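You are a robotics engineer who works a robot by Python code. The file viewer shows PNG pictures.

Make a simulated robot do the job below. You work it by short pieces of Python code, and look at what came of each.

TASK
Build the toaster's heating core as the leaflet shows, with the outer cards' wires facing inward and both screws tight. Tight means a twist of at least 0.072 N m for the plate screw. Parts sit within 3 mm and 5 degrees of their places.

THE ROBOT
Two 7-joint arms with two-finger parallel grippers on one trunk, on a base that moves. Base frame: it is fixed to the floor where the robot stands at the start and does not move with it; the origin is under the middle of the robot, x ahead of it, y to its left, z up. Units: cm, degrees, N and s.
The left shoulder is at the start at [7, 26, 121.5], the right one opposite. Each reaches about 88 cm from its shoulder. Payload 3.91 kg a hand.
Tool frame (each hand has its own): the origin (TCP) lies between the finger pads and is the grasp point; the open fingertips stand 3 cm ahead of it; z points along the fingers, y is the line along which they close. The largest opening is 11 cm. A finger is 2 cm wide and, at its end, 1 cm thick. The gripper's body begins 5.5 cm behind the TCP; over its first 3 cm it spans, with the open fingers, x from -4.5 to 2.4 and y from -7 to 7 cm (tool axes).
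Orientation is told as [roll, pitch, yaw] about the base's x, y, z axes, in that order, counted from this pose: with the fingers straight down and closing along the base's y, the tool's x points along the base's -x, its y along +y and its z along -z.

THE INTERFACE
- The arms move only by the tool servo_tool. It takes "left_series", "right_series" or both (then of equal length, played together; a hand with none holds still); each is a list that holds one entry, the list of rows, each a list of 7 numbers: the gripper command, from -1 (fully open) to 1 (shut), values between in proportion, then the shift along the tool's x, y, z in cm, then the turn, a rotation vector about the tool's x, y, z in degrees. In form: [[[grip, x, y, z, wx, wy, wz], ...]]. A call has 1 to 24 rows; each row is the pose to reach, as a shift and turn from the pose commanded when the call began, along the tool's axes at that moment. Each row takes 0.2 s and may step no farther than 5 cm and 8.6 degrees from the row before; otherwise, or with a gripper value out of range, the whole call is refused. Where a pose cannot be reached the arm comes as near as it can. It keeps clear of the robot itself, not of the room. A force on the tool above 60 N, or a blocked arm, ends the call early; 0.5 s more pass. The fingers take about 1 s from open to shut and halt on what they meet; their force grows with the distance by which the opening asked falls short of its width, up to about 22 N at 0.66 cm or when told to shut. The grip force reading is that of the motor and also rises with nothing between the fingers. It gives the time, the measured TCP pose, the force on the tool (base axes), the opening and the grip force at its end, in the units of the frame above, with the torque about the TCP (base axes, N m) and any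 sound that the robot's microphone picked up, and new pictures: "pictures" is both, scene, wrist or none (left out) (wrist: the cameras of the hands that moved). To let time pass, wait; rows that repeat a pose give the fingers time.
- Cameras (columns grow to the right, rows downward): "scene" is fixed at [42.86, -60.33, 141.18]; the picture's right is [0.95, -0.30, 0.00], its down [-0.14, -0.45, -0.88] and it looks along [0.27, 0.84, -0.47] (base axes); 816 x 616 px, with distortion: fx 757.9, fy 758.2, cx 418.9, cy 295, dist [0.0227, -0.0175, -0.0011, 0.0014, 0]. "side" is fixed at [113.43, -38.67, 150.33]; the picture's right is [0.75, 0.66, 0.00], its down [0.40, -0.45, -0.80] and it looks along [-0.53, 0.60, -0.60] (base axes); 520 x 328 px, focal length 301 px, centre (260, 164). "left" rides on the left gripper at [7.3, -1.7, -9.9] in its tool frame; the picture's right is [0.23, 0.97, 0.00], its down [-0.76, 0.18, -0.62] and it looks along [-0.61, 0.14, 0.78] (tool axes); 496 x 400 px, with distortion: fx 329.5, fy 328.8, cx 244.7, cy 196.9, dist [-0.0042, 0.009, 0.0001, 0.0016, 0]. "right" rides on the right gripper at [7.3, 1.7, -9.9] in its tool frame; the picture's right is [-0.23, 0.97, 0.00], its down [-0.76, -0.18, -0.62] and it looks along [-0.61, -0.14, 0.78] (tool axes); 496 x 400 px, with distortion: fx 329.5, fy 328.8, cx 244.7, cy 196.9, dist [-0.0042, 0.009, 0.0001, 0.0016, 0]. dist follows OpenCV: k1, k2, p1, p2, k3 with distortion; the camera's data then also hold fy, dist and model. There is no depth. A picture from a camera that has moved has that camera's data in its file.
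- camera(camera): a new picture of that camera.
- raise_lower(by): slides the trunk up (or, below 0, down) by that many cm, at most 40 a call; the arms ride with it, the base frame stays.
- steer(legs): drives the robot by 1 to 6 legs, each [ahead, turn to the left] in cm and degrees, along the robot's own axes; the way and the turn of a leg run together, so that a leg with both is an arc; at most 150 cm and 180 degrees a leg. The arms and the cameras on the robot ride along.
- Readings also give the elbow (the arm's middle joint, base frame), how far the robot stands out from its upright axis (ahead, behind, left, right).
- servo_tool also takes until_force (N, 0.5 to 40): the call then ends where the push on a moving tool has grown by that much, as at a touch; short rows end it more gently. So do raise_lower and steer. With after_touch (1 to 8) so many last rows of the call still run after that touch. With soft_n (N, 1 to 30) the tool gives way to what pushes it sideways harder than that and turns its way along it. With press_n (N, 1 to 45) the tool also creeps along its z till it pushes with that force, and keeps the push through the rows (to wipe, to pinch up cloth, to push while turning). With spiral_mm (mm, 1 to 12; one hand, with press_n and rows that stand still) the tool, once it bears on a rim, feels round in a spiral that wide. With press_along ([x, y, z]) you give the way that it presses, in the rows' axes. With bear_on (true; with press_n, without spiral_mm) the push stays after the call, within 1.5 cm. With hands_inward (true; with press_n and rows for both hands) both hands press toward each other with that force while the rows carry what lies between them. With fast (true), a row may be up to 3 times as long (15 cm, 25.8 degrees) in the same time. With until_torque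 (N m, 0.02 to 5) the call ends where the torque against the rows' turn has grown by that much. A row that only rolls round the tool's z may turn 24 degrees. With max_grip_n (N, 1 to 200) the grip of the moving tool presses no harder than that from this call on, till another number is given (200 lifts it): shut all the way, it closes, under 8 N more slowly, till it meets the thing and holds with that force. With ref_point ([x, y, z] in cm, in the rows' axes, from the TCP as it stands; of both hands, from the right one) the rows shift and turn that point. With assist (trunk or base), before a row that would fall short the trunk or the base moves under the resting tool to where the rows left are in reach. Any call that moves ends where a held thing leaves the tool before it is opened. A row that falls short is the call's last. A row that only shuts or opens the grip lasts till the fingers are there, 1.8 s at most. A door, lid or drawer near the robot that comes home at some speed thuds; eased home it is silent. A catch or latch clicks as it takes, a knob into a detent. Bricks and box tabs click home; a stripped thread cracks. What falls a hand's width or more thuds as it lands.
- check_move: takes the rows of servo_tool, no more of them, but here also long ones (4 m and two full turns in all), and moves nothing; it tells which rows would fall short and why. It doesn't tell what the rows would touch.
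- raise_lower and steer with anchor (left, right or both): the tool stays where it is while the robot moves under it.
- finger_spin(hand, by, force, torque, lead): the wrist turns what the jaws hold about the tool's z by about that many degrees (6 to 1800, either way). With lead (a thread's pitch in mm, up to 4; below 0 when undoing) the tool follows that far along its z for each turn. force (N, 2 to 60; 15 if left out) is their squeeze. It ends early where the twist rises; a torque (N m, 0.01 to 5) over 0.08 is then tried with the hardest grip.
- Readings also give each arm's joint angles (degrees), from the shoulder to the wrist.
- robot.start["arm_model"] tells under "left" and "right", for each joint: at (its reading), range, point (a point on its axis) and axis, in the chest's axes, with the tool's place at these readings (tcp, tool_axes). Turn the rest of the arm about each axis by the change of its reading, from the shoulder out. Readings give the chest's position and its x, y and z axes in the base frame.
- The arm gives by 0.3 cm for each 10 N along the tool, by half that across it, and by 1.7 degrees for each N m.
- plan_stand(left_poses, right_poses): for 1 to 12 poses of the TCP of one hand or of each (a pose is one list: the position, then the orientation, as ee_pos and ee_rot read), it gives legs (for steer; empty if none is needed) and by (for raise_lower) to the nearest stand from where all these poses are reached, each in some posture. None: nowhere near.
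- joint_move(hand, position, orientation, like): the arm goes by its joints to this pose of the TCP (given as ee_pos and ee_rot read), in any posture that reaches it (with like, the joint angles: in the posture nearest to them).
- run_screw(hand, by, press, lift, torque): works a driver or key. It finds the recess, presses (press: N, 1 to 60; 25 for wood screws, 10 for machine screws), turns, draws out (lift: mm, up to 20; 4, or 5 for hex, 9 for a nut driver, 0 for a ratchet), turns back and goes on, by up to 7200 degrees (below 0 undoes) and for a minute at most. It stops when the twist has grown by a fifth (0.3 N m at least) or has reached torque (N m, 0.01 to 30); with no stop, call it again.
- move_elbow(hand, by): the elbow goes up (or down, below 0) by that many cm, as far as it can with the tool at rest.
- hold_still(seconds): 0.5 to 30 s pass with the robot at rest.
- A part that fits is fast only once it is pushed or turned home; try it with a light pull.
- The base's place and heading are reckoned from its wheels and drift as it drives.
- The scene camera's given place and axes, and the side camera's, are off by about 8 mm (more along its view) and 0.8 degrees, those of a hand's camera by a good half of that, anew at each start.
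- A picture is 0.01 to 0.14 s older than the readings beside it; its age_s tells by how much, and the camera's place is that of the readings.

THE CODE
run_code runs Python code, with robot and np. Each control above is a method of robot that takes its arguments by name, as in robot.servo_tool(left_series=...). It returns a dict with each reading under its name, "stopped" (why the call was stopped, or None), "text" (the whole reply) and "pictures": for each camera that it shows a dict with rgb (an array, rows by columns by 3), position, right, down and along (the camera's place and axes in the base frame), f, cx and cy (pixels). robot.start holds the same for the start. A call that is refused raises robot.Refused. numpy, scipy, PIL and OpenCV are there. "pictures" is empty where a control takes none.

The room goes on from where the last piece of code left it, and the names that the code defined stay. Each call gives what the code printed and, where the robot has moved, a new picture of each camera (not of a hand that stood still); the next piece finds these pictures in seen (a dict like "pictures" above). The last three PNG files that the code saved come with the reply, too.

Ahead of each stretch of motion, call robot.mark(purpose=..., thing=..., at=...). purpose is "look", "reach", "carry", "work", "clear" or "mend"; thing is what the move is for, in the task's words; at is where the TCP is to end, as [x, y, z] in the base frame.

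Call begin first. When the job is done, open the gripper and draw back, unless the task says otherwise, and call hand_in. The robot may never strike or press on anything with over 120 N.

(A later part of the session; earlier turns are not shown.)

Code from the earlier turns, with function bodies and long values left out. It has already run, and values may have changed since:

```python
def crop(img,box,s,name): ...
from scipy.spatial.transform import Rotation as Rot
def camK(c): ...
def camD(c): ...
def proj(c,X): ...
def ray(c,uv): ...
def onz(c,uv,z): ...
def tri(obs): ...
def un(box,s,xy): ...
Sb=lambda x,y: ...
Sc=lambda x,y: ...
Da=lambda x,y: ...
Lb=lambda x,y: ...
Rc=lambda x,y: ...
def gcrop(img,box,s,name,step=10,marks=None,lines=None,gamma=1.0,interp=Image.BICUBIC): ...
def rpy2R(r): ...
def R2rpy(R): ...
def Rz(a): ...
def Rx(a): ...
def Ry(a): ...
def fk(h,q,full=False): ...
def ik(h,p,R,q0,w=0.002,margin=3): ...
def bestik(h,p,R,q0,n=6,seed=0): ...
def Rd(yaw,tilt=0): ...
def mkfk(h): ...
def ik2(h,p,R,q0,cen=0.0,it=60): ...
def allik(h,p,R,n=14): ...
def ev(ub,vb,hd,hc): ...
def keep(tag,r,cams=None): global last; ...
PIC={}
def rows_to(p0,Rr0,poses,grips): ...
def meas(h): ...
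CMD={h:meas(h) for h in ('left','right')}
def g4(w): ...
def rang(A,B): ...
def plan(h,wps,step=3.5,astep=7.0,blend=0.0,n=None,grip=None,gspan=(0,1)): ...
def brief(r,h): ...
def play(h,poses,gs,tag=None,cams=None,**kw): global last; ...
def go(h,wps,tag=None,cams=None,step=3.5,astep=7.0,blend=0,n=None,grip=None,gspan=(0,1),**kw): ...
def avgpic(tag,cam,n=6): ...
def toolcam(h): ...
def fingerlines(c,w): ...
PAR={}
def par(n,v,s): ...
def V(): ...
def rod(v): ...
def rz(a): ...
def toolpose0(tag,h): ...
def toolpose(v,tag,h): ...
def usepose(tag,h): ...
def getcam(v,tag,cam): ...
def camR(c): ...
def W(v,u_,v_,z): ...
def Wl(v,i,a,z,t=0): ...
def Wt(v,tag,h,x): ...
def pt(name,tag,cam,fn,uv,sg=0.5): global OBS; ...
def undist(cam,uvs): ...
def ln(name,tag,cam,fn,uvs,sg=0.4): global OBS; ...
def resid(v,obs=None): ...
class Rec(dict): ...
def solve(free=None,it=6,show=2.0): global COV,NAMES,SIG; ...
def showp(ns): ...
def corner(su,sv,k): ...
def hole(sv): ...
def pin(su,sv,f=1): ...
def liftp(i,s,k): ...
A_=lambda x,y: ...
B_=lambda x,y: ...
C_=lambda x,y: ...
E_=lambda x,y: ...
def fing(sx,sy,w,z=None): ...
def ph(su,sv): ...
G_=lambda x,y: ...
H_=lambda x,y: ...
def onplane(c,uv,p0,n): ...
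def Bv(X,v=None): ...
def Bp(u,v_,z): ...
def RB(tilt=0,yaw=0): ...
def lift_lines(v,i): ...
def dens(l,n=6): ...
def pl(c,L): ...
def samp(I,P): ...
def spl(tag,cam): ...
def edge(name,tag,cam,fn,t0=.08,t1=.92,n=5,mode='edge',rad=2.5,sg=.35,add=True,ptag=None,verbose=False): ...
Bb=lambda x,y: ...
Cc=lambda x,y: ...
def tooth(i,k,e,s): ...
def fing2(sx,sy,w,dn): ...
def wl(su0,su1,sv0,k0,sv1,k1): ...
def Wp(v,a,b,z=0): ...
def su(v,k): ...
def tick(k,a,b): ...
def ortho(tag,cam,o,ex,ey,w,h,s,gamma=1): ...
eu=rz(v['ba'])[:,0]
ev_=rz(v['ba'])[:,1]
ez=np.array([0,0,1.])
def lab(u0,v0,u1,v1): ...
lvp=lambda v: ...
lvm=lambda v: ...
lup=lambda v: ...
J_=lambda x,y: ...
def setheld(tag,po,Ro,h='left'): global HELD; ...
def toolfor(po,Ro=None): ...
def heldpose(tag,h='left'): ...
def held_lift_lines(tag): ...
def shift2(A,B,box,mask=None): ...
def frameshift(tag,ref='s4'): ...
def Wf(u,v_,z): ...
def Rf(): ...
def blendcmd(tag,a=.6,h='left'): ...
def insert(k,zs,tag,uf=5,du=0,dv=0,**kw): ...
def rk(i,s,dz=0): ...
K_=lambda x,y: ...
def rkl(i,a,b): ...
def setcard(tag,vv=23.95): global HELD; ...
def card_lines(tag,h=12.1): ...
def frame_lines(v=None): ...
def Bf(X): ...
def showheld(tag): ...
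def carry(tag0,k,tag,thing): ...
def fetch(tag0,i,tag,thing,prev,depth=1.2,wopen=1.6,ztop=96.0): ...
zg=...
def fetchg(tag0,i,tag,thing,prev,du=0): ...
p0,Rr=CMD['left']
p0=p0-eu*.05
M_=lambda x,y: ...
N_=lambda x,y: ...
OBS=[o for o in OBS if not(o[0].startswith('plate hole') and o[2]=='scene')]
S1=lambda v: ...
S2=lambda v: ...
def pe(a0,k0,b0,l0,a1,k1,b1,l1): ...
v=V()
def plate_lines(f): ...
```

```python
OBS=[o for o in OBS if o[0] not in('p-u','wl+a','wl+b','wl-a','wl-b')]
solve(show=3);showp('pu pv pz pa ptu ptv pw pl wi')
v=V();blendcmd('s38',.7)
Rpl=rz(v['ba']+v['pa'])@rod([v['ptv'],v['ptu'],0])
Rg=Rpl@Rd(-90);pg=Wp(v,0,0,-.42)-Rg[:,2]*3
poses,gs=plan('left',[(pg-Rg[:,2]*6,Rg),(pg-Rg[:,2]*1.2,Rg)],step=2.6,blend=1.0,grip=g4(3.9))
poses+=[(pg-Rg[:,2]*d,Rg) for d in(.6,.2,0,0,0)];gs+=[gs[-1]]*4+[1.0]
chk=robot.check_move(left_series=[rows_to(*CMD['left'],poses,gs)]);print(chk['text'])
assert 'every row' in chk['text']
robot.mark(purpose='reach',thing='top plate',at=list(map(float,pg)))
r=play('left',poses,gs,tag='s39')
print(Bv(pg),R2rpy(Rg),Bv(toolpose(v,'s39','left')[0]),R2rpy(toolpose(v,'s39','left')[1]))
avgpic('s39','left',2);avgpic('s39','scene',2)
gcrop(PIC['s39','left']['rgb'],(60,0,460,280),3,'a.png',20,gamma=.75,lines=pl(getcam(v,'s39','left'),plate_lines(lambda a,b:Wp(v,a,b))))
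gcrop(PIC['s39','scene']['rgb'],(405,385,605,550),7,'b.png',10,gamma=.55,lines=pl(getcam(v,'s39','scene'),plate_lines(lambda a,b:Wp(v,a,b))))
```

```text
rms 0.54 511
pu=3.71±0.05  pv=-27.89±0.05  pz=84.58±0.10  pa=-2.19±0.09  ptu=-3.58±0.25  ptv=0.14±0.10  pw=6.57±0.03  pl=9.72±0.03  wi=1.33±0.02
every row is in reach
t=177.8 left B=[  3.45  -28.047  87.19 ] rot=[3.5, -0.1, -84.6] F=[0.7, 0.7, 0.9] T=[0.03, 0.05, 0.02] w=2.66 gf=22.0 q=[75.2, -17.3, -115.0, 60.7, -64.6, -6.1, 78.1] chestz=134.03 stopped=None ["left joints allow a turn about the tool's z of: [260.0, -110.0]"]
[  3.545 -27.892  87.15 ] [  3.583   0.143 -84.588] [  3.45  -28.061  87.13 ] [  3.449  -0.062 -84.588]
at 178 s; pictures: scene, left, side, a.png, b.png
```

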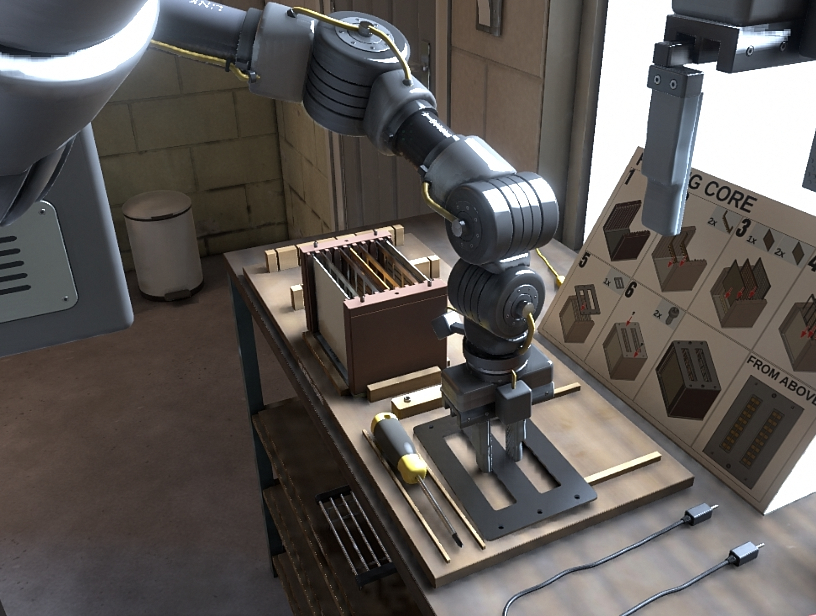

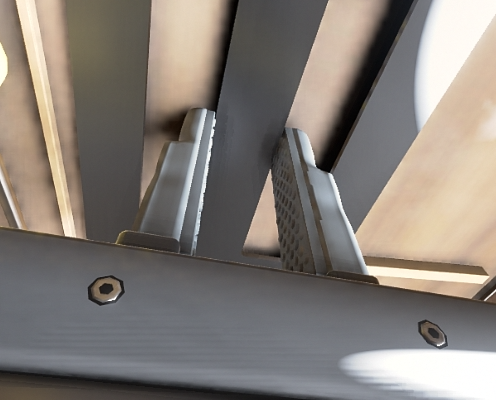

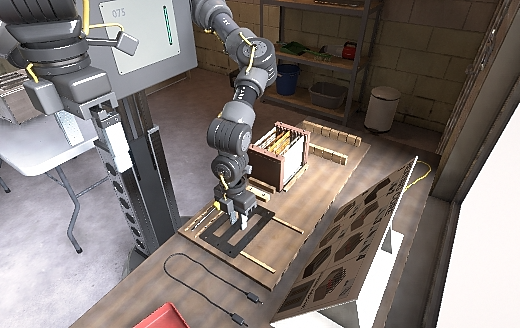

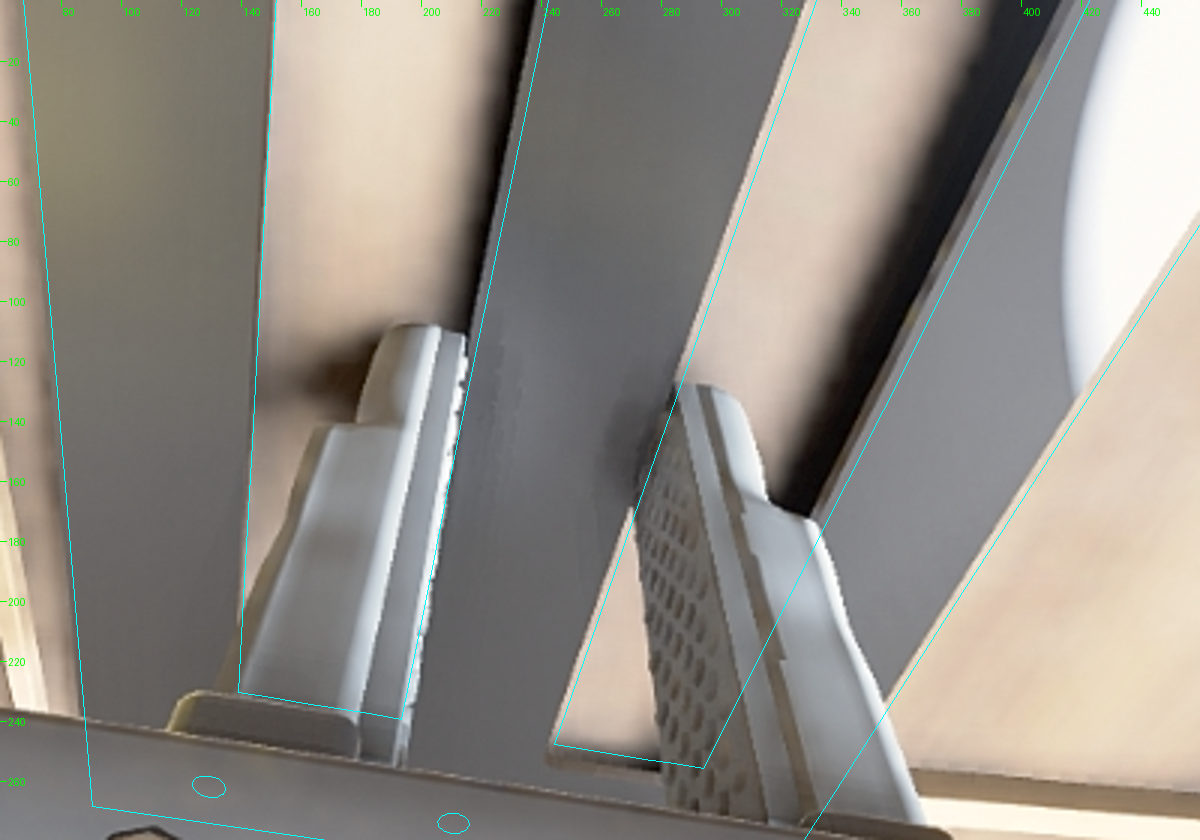

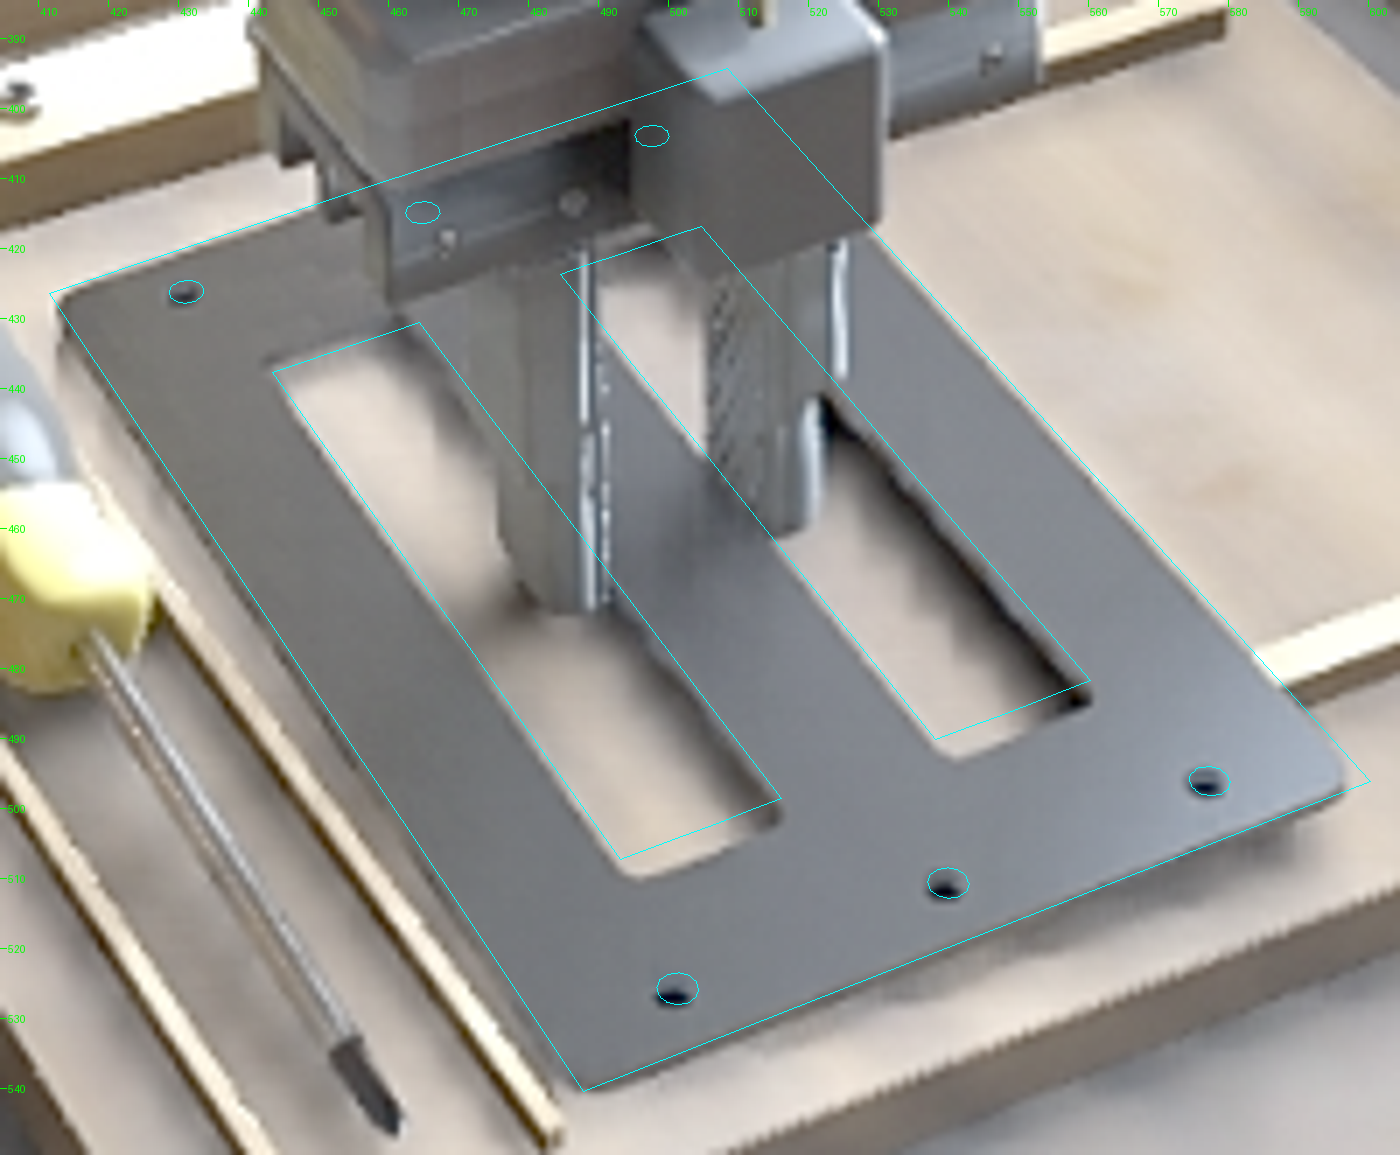

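```python
PAR['wl'][:2]=[6.5,6.5]
v=V();setheld('s39',Wp(v,-.06,0),Rpl);print(HELD[0],Rot.from_matrix(Rd(-90)@HELD[1]).as_rotvec(degrees=True))
HELD=(np.array([HELD[0][0],0,HELD[0][2]]),HELD[1])
FO=np.array([-.06,-.09,.03])
blendcmd('s39',.5);p0,Rr=CMD['left']
pT,RT=toolfor(Wf(0,0,v['zt']+.3+1.0),Rf())
robot.mark(purpose='carry',thing='top plate',at=list(map(float,pT-ez*1.0)))
poses,gs=plan('left',[(p0+ez*4,Rr),(np.r_[p0[:2],pT[2]+2.2]+ev_*2,RT),(pT+ez*1.8,RT),(pT,RT)],step=2.5,blend=1.2)
print(np.array([Bv(p+R@HELD[0]) for p,R in poses]).round(1).tolist())
r=play('left',poses,gs,tag='s40');showheld('s40')
avgpic('s40','left',3);avgpic('s40','scene',4)
def held_plate(tag):
    po,Ro=heldpose(tag);return plate_lines(lambda a,b:po+Ro@[a,b,0])
def pin_lines():
    v=V();return [[Wf(a*v['up'],b*v['vh'],v['zt']),Wf(a*v['up'],b*v['vh'],v['zt']+1.3)] for a in(-1,0,1) for b in(-1,1)]
gcrop(PIC['s40','left']['rgb'],(60,0,460,280),3,'a.png',20,gamma=.75,lines=pl(getcam(v,'s40','left'),held_plate('s40')+frame_lines()))
gcrop(PIC['s40','scene']['rgb'],(290,210,460,315),9,'b.png',10,gamma=.55,lines=pl(getcam(v,'s40','scene'),held_plate('s40')+pin_lines()))
gcrop(PIC['s40','scene']['rgb'],(290,210,460,315),9,'c.png',10,gamma=.55)
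```

```text
[0.181 0.036 2.565] [ 0.205 -0.134 -0.013]
[[3.7, -27.8, 84.8], [3.7, -27.8, 85.6], [3.7, -27.8, 86.9], [3.7, -27.6, 88.7], [3.6, -27.4, 91.0], [3.6, -27.0, 93.4], [3.6, -26.6, 95.8], [3.5, -26.2, 98.1], [3.4, -25.3, 99.8], [3.2, -23.6, 100.6], [2.9, -21.4, 100.7], [2.5, -19.0, 100.7], [2.2, -16.6, 100.6], [1.9, -14.2, 100.6], [1.6, -11.9, 100.6], [1.2, -9.5, 100.5], [0.9, -7.1, 100.5], [0.6, -4.7, 100.5], [0.3, -2.5, 100.4], [0.1, -1.0, 100.0], [-0.1, -0.1, 99.6], [-0.1, -0.1, 98.9], [-0.1, -0.1, 98.6]]
t=182.8 left B=[  0.028  -0.079 101.07 ] rot=[-0.3, -0.1, -82.4] F=[1.0, -0.3, -1.3] T=[0.01, 0.03, 0.01] w=2.66 gf=22.6 q=[97.3, 26.9, -115.6, 117.7, -67.0, -4.0, 88.4] chestz=133.97 stopped=None ["left joints allow a turn about the tool's z of: [260.0, -80.0]"]
held at [ 0.116  0.142 98.54 ] rot uvz [0.048 0.136 0.039]
at 183 s; pictures: scene, left, side, a.png, b.png, c.png
```

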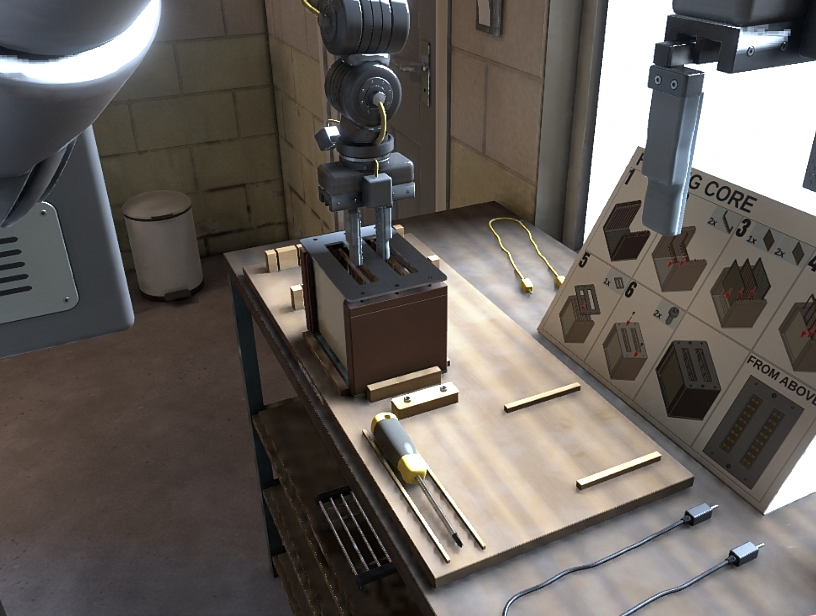

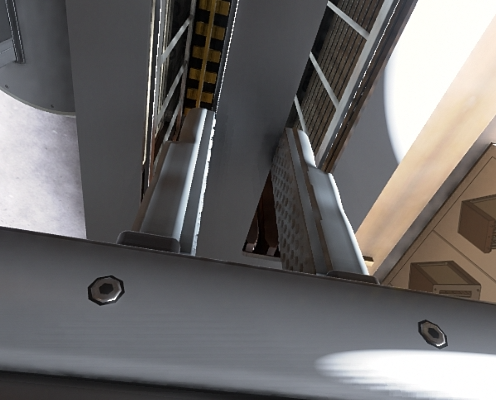

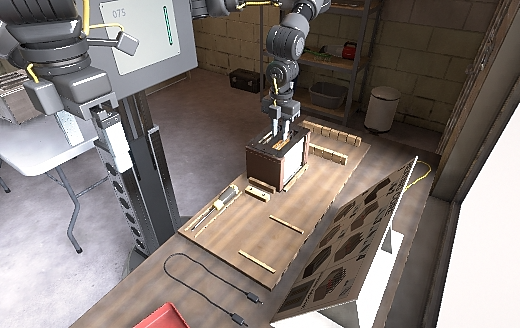

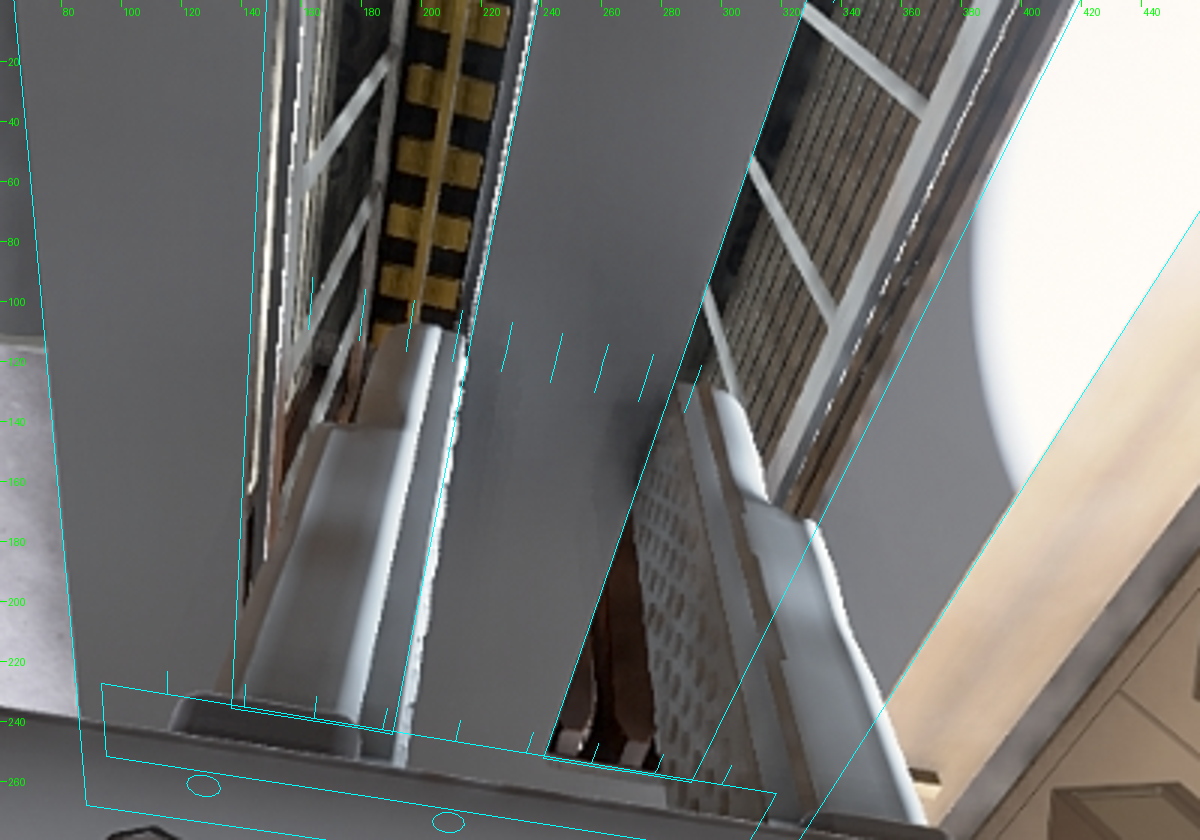

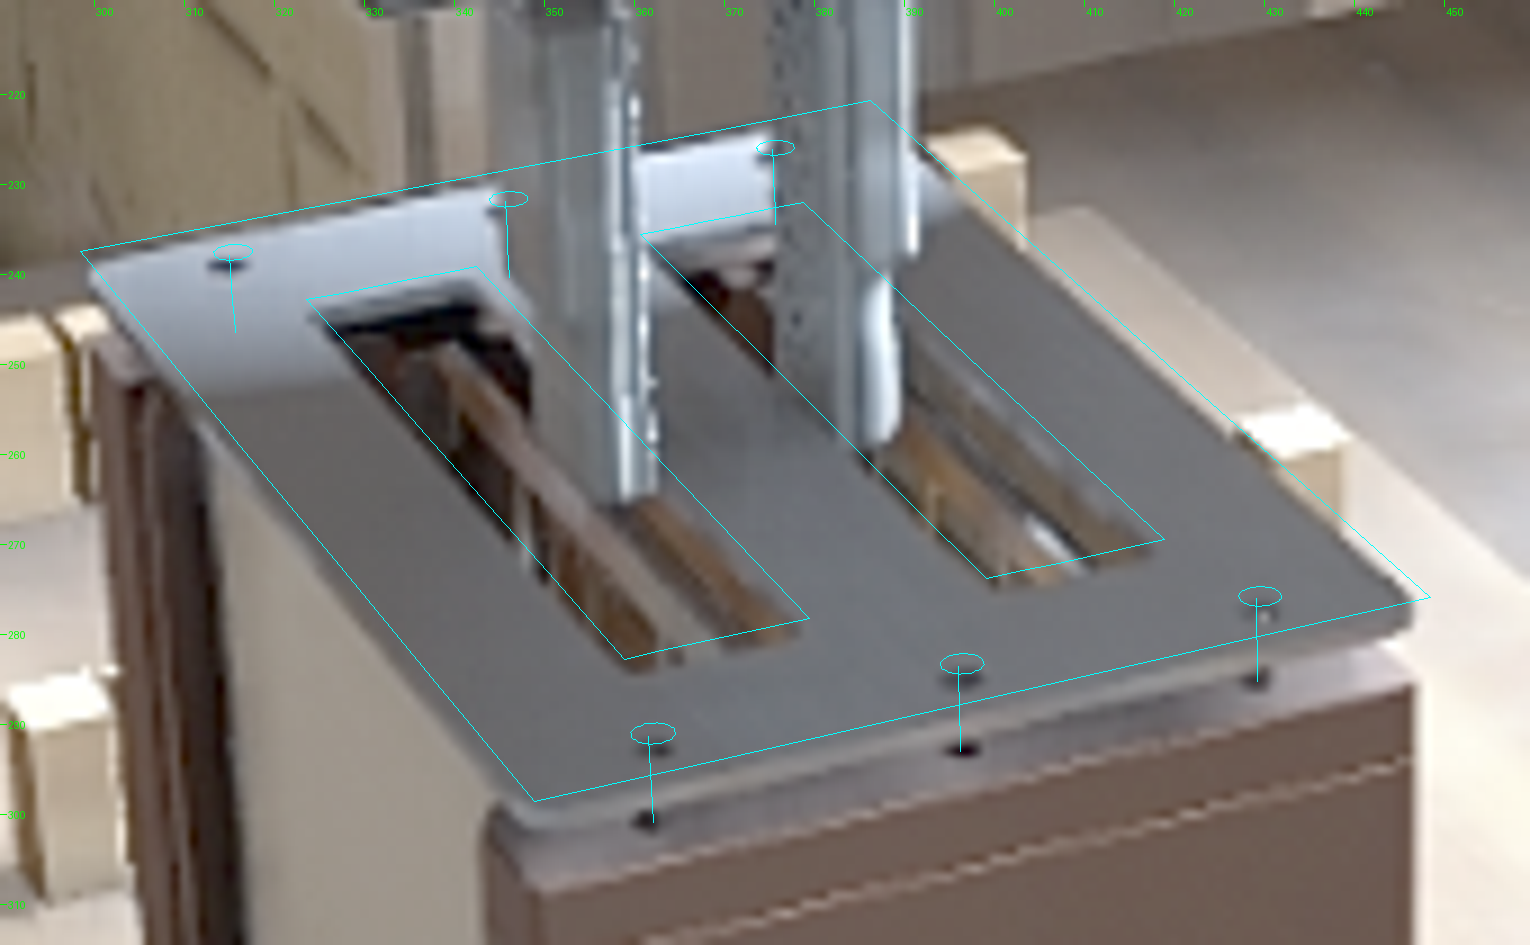

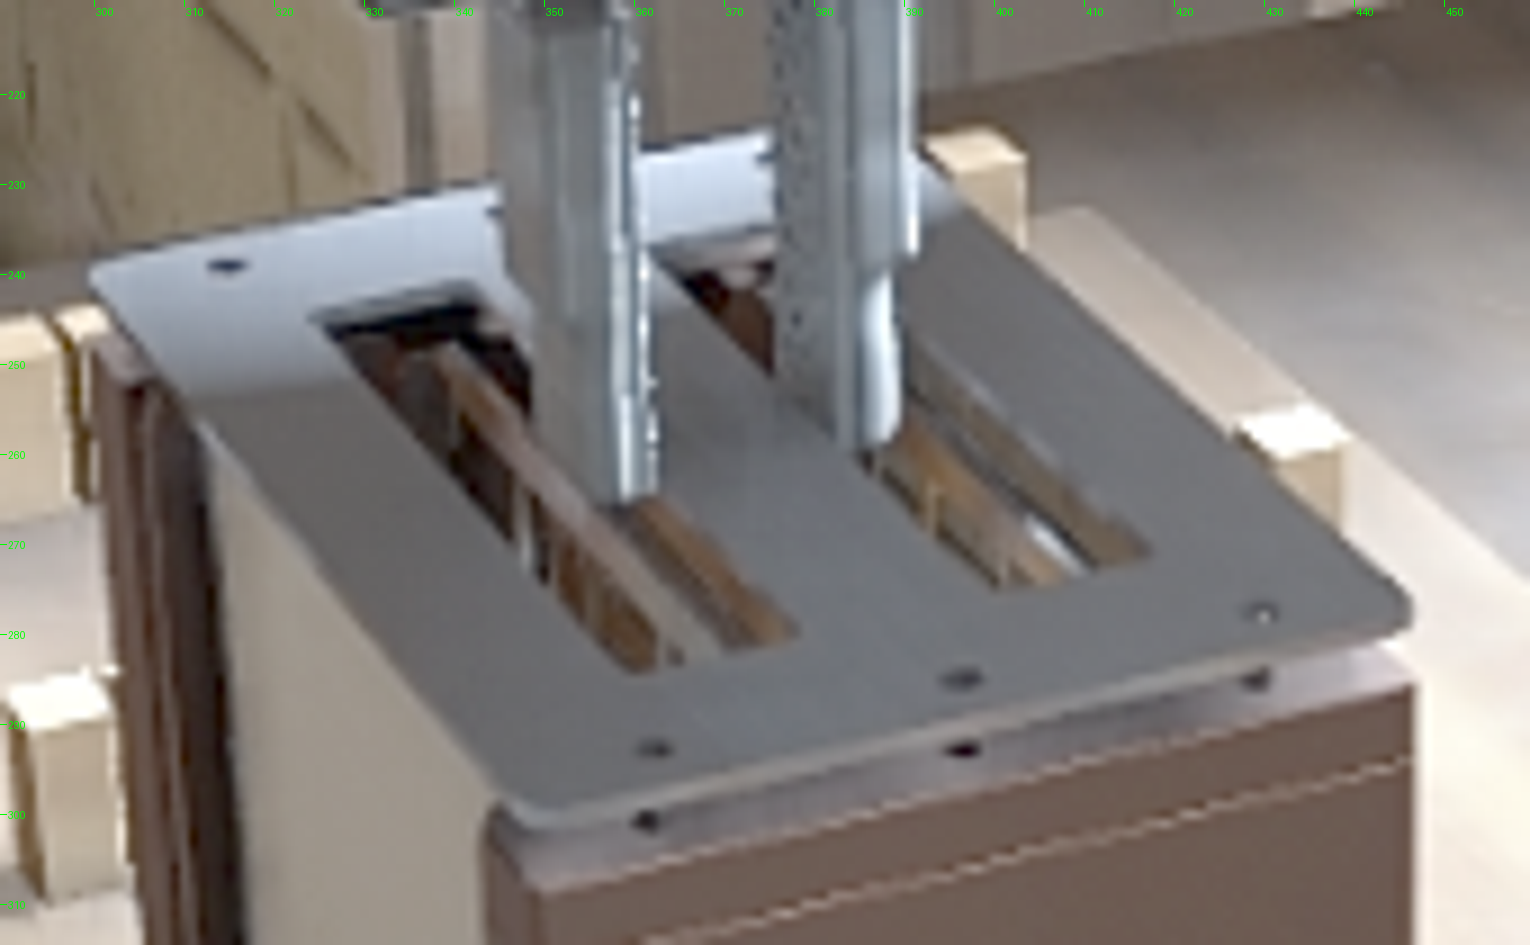

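```python
O_=lambda x,y:un((290,210),9,(x,y))
for n,x,s in(('qu',0,.5),('qv',0,.5),('qz',98.4,.5),('qa',0,1),('qtu',0,1),('qtv',0,1),('gu',-.06,.1),('gv',-.09,.1),('ga',0,.3),('vr',7.05,.1)):par(n,x,s)
def Wq(v,a,b,z=0): return W(v,*(np.array([v['qu'],v['qv'],v['qz']])+rz(v['qa'])@rod([v['qtv'],v['qtu'],0])@[a,b,z]))
def Wg(v,a,b,z): return W(v,*(rz(v['ga'])@[a,b,z]+[v['gu'],v['gv'],0]))
def blob(tag,cam,uv,rx,ry,sign=-1):
    sp=spl(tag,cam);uv=np.array(uv,float)
    for it in range(4):
        X,Y=np.meshgrid(np.linspace(-1,1,25),np.linspace(-1,1,25));rr=np.hypot(X,Y).ravel();Pq=uv+np.c_[X.ravel()*rx,Y.ravel()*ry]
        g=sp(Pq).mean(1);bg=np.median(g[(rr>.85)&(rr<1.05)]);w=np.clip(sign*(g-bg),0,None)*(rr<.9);w=np.clip(w-.2*w.max(),0,None);uv=(Pq*w[:,None]).sum(0)/w.sum()
    return uv
v=V();cs=getcam(v,'s0','scene')
# wall holes: same detector on the first and on the latest uncovered picture
for b in(-1,1):
    u0=proj(cs,hole(b)(v))[0];a=blob('s4','scene',u0,3.6,2);c_=blob('s38','scene',a,3.6,2);print(b,u0,a,c_)
    pt('h-' if b<0 else 'h+','s0','scene',hole(b),a,.15)
    pt(f'gh{b}','s38','scene',(lambda b:lambda v:Wg(v,0,b*v['vh'],v['zt']))(b),c_,.15)
for (a,b),xy in {(-1,1):(227,265),(-1,-1):(654,748),(0,-1):(961,678),(1,-1):(1260,611)}.items():
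    uv=O_(*xy) if a==1 else blob('s40','scene',O_(*xy),3.6,2)
    pt(f'qh{a}{b}','s40','scene',(lambda a,b:lambda v:Wq(v,a*v['up'],b*v['vh']))(a,b),uv,.3)
def qe(a0,k0,b0,l0,a1,k1,b1,l1): return lambda v:(Wq(v,a0*v[k0],b0*v[l0]),Wq(v,a1*v[k1],b1*v[l1]))
solve(show=3)
t='s40'
for rep in range(2):
    edge('q-u',t,'left',qe(-1,'pw',1,'pl',-1,'pw',-1,'pl'),.52,.8,n=3,rad=4,verbose=rep)
    edge('q+u',t,'left',qe(1,'pw',1,'pl',1,'pw',-1,'pl'),.55,.8,n=3,rad=4,verbose=rep)
    edge('qwi+',t,'left',qe(1,'wi',1,'wl',1,'wi',-1,'wl'),.68,.95,n=2,rad=4,verbose=rep)
    edge('qwi+b',t,'left',qe(1,'wi',1,'wl',1,'wi',-1,'wl'),.15,.4,n=2,rad=4,verbose=rep)
    edge('qwl',t,'left',qe(1,'wi',-1,'wl',1,'wo',-1,'wl'),.2,.7,n=2,rad=4,verbose=rep)
    edge('q+u',t,'scene',qe(1,'pw',1,'pl',1,'pw',-1,'pl'),.3,.9,n=4,rad=2,verbose=rep)
    edge('q+v',t,'scene',qe(-1,'pw',1,'pl',1,'pw',1,'pl'),.08,.45,n=2,rad=2,verbose=rep)
    edge('wl-a','s38','scene',pe(1,'wi',-1,'wl',1,'wo',-1,'wl'),.2,.6,n=1,rad=3,verbose=rep);edge('wl-b','s38','scene',pe(-1,'wi',-1,'wl',-1,'wo',-1,'wl'),.3,.8,n=1,rad=3,verbose=rep)
    edge('wl+a','s38','left',pe(1,'wi',1,'wl',1,'wo',1,'wl'),.2,.7,n=1,rad=3,verbose=rep);edge('wl+b','s38','left',pe(-1,'wi',1,'wl',-1,'wo',1,'wl'),.3,.8,n=1,rad=3,verbose=rep)
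    solve(show=3)
showp('qu qv qz qa qtu qtv gu gv ga wl pw wi pz zt')
v=V();print(Bv(toolpose(v,t,'left')[0]),Bv(toolpose0(t,'left')[0]))
p,R=toolpose(v,t,'left');print('in hand',R.T@(Wq(v,0,0)-p),HELD[0])
gcrop(PIC['s40','left']['rgb'],(225,200,305,275),12,'a.png',10,gamma=.6,lines=pl(getcam(v,'s40','left'),plate_lines(lambda a,b:Wq(v,a,b))+[[Wg(v,su(v,k)+s*.39,-7.05,v['zt']),Wg(v,su(v,k)+s*.39,-7.65,v['zt'])] for k in(2,3,4) for s in(-1,1)]+[[Wg(v,2,-7.05,v['zt']),Wg(v,6,-7.05,v['zt'])]]))
```

```text
-1 [396.399 292.596] [396.483 292.653] [396.415 292.888]
1 [346.415 240.12 ] [346.192 240.032] [346.079 240.26 ]
rms 0.54 523
rms 0.56 545
  big ('q+u', 's40', 'scene') [ 0.22  0.23 -1.09  0.31]
q-u s40 left [-0.04  0.1   0.11]
q+u s40 left [-0.13 -0.05 -1.3 ]
qwi+ s40 left [0.08 0.12]
qwi+b s40 left [-0.18 -0.11]
qwl s40 left [-0.17  0.06]
q+u s40 scene [ 0.23  0.24 -1.12  0.31]
q+v s40 scene [0.04 0.11]
wl-a s38 scene [-0.03]
wl-b s38 scene [-0.11]
wl+a s38 left [0.01]
wl+b s38 left [0.09]
rms 0.58 545
  big ('q+u', 's40', 'left') [ 0.09  0.18 -1.07]
  big ('q+u', 's40', 'scene') [ 0.24  0.25 -1.1   0.34]
qu=0.02±0.03  qv=0.04±0.05  qz=98.37±0.07  qa=0.20±0.11  qtu=0.13±0.21  qtv=0.06±0.13  gu=-0.04±0.02  gv=-0.05±0.03  ga=0.06±0.11  wl=6.55±0.03  pw=6.61±0.02  wi=1.35±0.01  pz=84.57±0.09  zt=97.32±0.08
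[  0.037  -0.149 101.055] [  0.064  -0.129 101.106]
in hand [ 0.199 -0.001  2.685] [0.181 0.    2.565]
at 183 s; pictures: a.png
```

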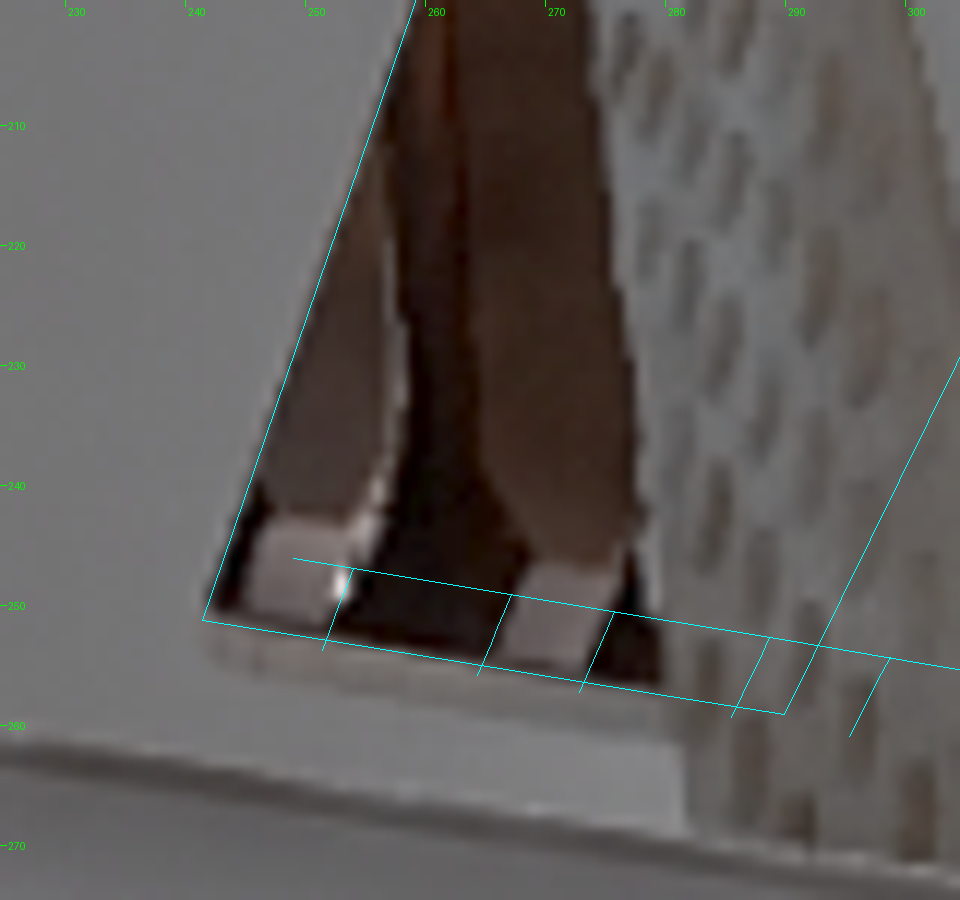

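```python
PAR['pth']=[.3,.3,.03]
OBS=[o for o in OBS if not(o[1]=='s40' and o[0] in('qwl',))]
P_=lambda x,y:un((225,200),12,(x,y))
ln('qwlb',t,'left',lambda v:(Wq(v,1.4,-v['wl'],-v['pth']),Wq(v,4,-v['wl'],-v['pth'])),[P_(300,622),P_(450,648),P_(620,678)],.4)
ln('qwlt',t,'left',lambda v:(Wq(v,1.4,-v['wl']),Wq(v,4,-v['wl'])),[P_(300,683),P_(450,709),P_(620,737)],.5)
ln('rib',t,'left',lambda v:(Wg(v,1,-6.97,v['zt']-.15),Wg(v,4,-6.97,v['zt']-.15)),[P_(310,520),P_(575,565)],.7)
pt('rib2',t,'left',lambda v:Wg(v,3.33,-6.97,v['zt']-.15),P_(575,565),.7)
solve(show=3)
showp('qu qv qz qa qtu qtv gu gv ga wl pw wi pz zt pth')
v=V();print(Bv(toolpose(v,t,'left')[0]),Bv(toolpose0(t,'left')[0]))
p,R=toolpose(v,t,'left');print('in hand',R.T@(Wq(v,0,0)-p),HELD[0])
def dsig(a,b):
    i,j=NAMES.index(a),NAMES.index(b);return PAR[a][0]-PAR[b][0],np.sqrt(COV[i,i]+COV[j,j]-2*COV[i,j])
print(dsig('qu','gu'),dsig('qv','gv'),dsig('qa','ga'),dsig('qz','zt'))
gcrop(PIC['s40','scene']['rgb'],(290,210,460,315),9,'b.png',10,gamma=.55,lines=pl(getcam(v,'s40','scene'),plate_lines(lambda a,b:Wq(v,a,b))+[[Wg(v,a*v['up'],b*v['vh'],v['zt']),Wg(v,a*v['up'],b*v['vh'],v['qz'])] for a in(-1,0,1) for b in(-1,1)]))
```

```text
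rms 0.57 553
  big ('q+u', 's40', 'scene') [ 0.27  0.28 -1.08  0.36]
qu=-0.03±0.02  qv=-0.15±0.04  qz=98.46±0.07  qa=0.13±0.11  qtu=0.07±0.20  qtv=0.00±0.13  gu=-0.03±0.02  gv=-0.05±0.03  ga=0.07±0.10  wl=6.56±0.02  pw=6.58±0.02  wi=1.35±0.01  pz=84.59±0.09  zt=97.31±0.07  pth=0.33±0.02
[ -0.01   -0.133 101.08 ] [  0.054  -0.127 101.106]
in hand [-0.009 -0.01   2.624] [0.181 0.    2.565]
(np.float64(0.0009559668240978897), np.float64(0.02427733897527395)) (np.float64(-0.10212896264761803), np.float64(0.03322161338690414)) (np.float64(0.0662959993747275), np.float64(0.1395110848030507)) (np.float64(1.143578554698621), np.float64(0.020770284583720558))
at 183 s; pictures: b.png
```

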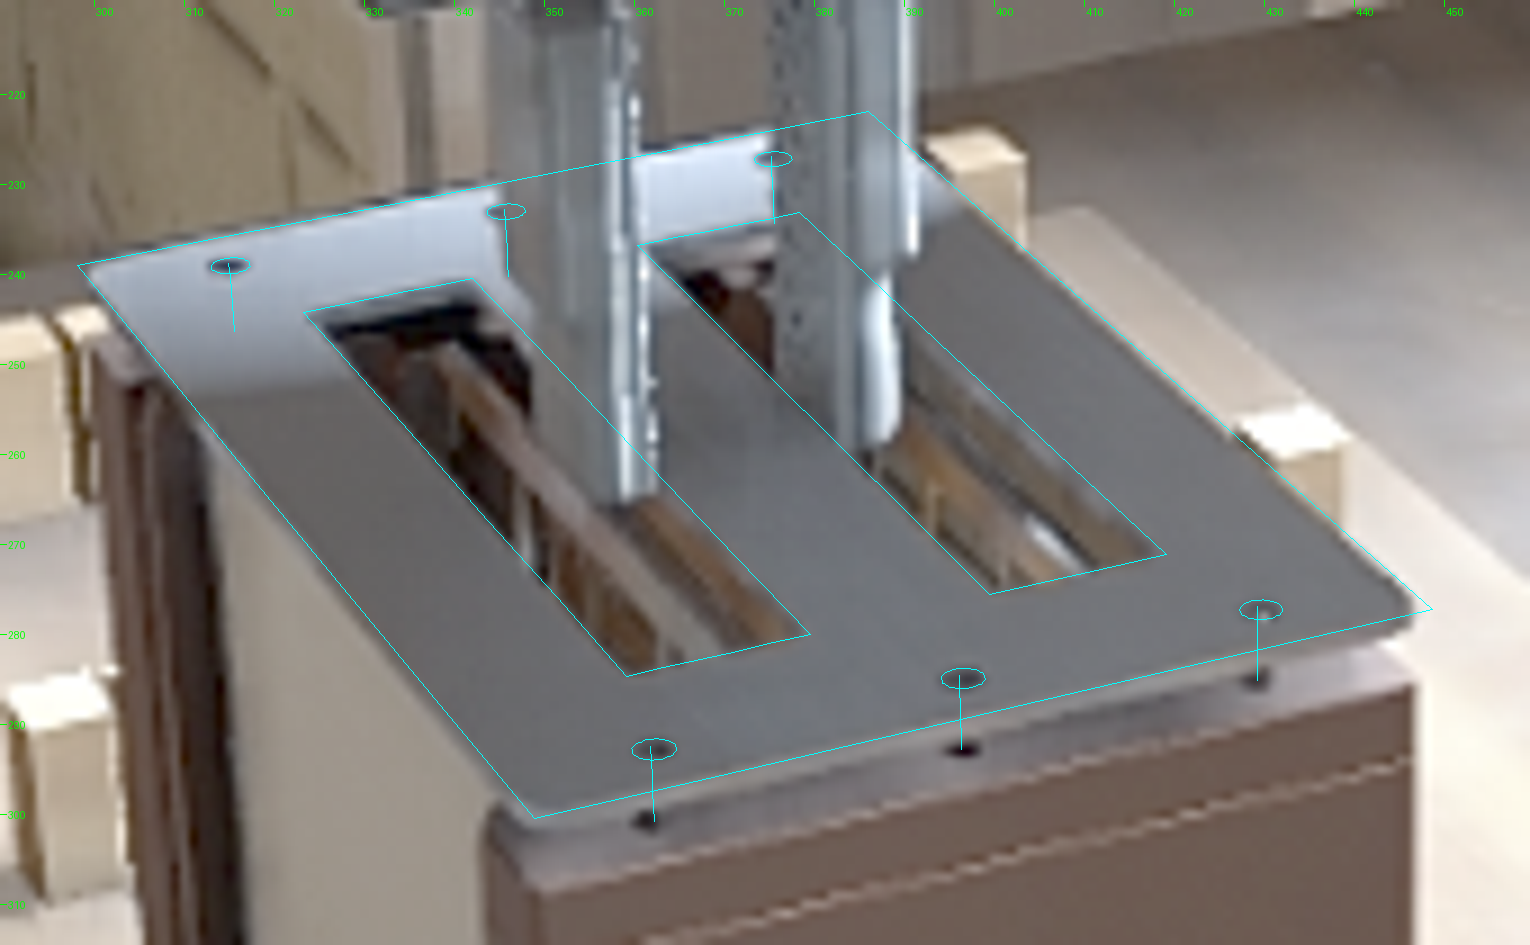

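```python
FO=np.array([v['gu'],v['gv'],v['ga']])
setheld('s40',Wq(v,0,0),rz(v['ba']+v['qa']))
p0,Rr=CMD['left']
robot.mark(purpose='carry',thing='top plate',at=list(map(float,p0-ez*.85)))
poses=[(p0+ev_*.07-ez*d,Rr) for d in(.08,.2,.32,.44,.56,.68,.8,.9,1.0,1.1,1.2)]
r=play('left',poses,[1.]*len(poses),tag='s41',until_force=5);showheld('s41')
avgpic('s41','scene',3)
gcrop(PIC['s41','scene']['rgb'],(290,215,460,320),9,'c.png',10,gamma=.55)
```

```text
t=185.6 left B=[  0.011  -0.175 100.33 ] rot=[-0.2, -0.1, -82.4] F=[0.9, 2.1, -1.4] T=[0.08, -0.02, 0.05] w=2.66 gf=21.5 q=[96.2, 26.8, -115.9, 117.0, -66.7, -5.1, 87.8] chestz=133.97 stopped=stopped in row 11 (left hand): the force on the tool changed by as much as was asked; the commanded pose now lies on the row's line, as far along as the tool got ["left joints allow a turn about the tool's z of: [260.0, -80.0]", "stopped in row 11 (left hand): the force on the tool changed by as much as was asked; the commanded pose now lies on the row's line, as far along as the tool got"]
held at [ 0.038 -0.16  97.597] rot uvz [ 0.026 -0.107 -0.031]
at 186 s; pictures: scene, left, side, c.png
```

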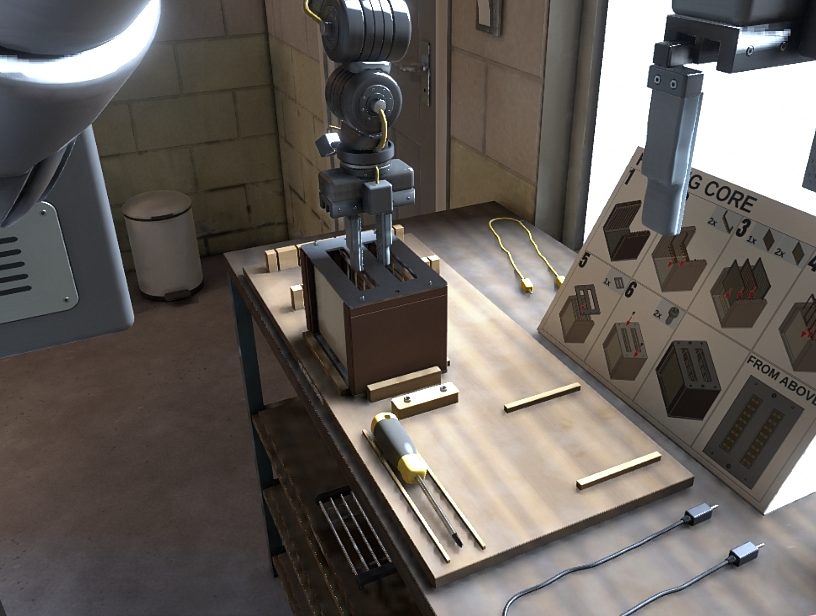

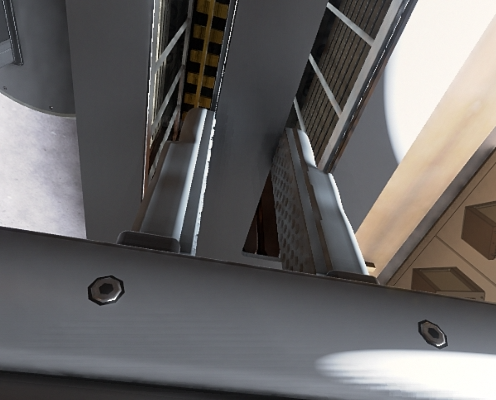

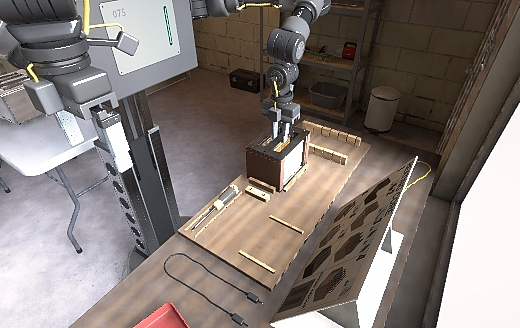

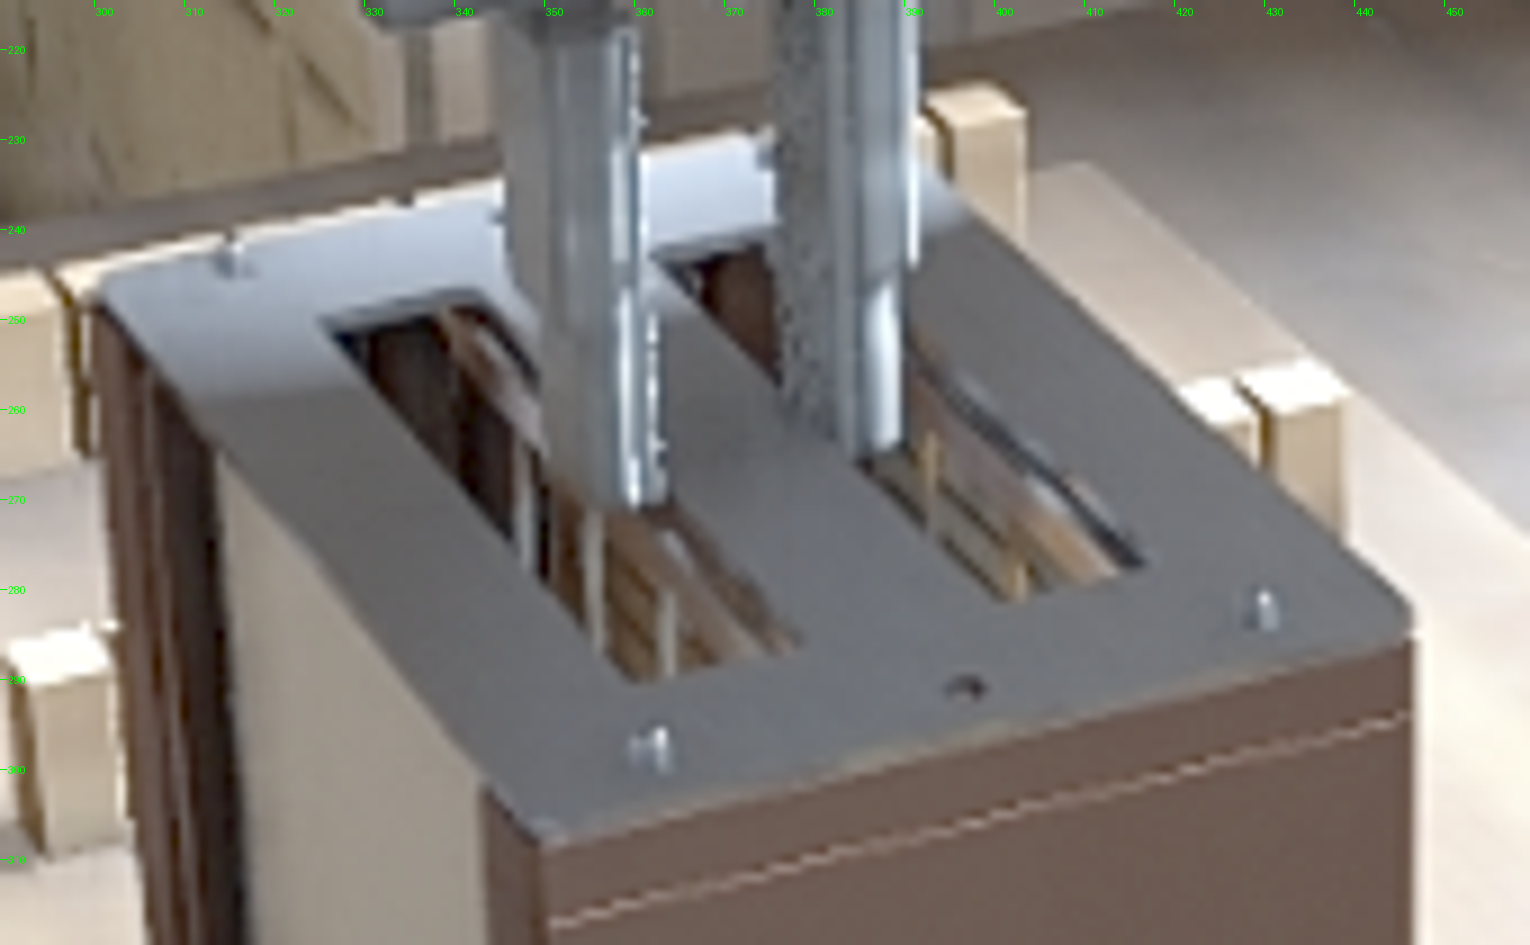

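```python
gcrop(PIC['s38','left']['rgb'],(145,0,275,52),12,'a.png',10,gamma=1.3)
gcrop(PIC['s38','scene']['rgb'],(385,375,465,422),18,'b.png',5,gamma=1.0)
v=V();cs=getcam(v,'s0','scene');cl=getcam(v,'s38','left')
X,res=tri([(cs,Sb(873,922)),(cl,M_(888,192))]);print('block corner',Bv(X),res)
X,res=tri([(cs,Sb(622,997)),(cl,M_(457,103))]);print('block corner',Bv(X),res)
```

```text
block corner [  5.047 -15.657  85.668] [array([ 0.7, -0.1]), array([-0.9, -0.7])]
block corner [ -3.328 -15.644  85.53 ] [array([2.1, 0.1]), array([-3.1, -2.2])]
at 186 s; pictures: a.png, b.png
```

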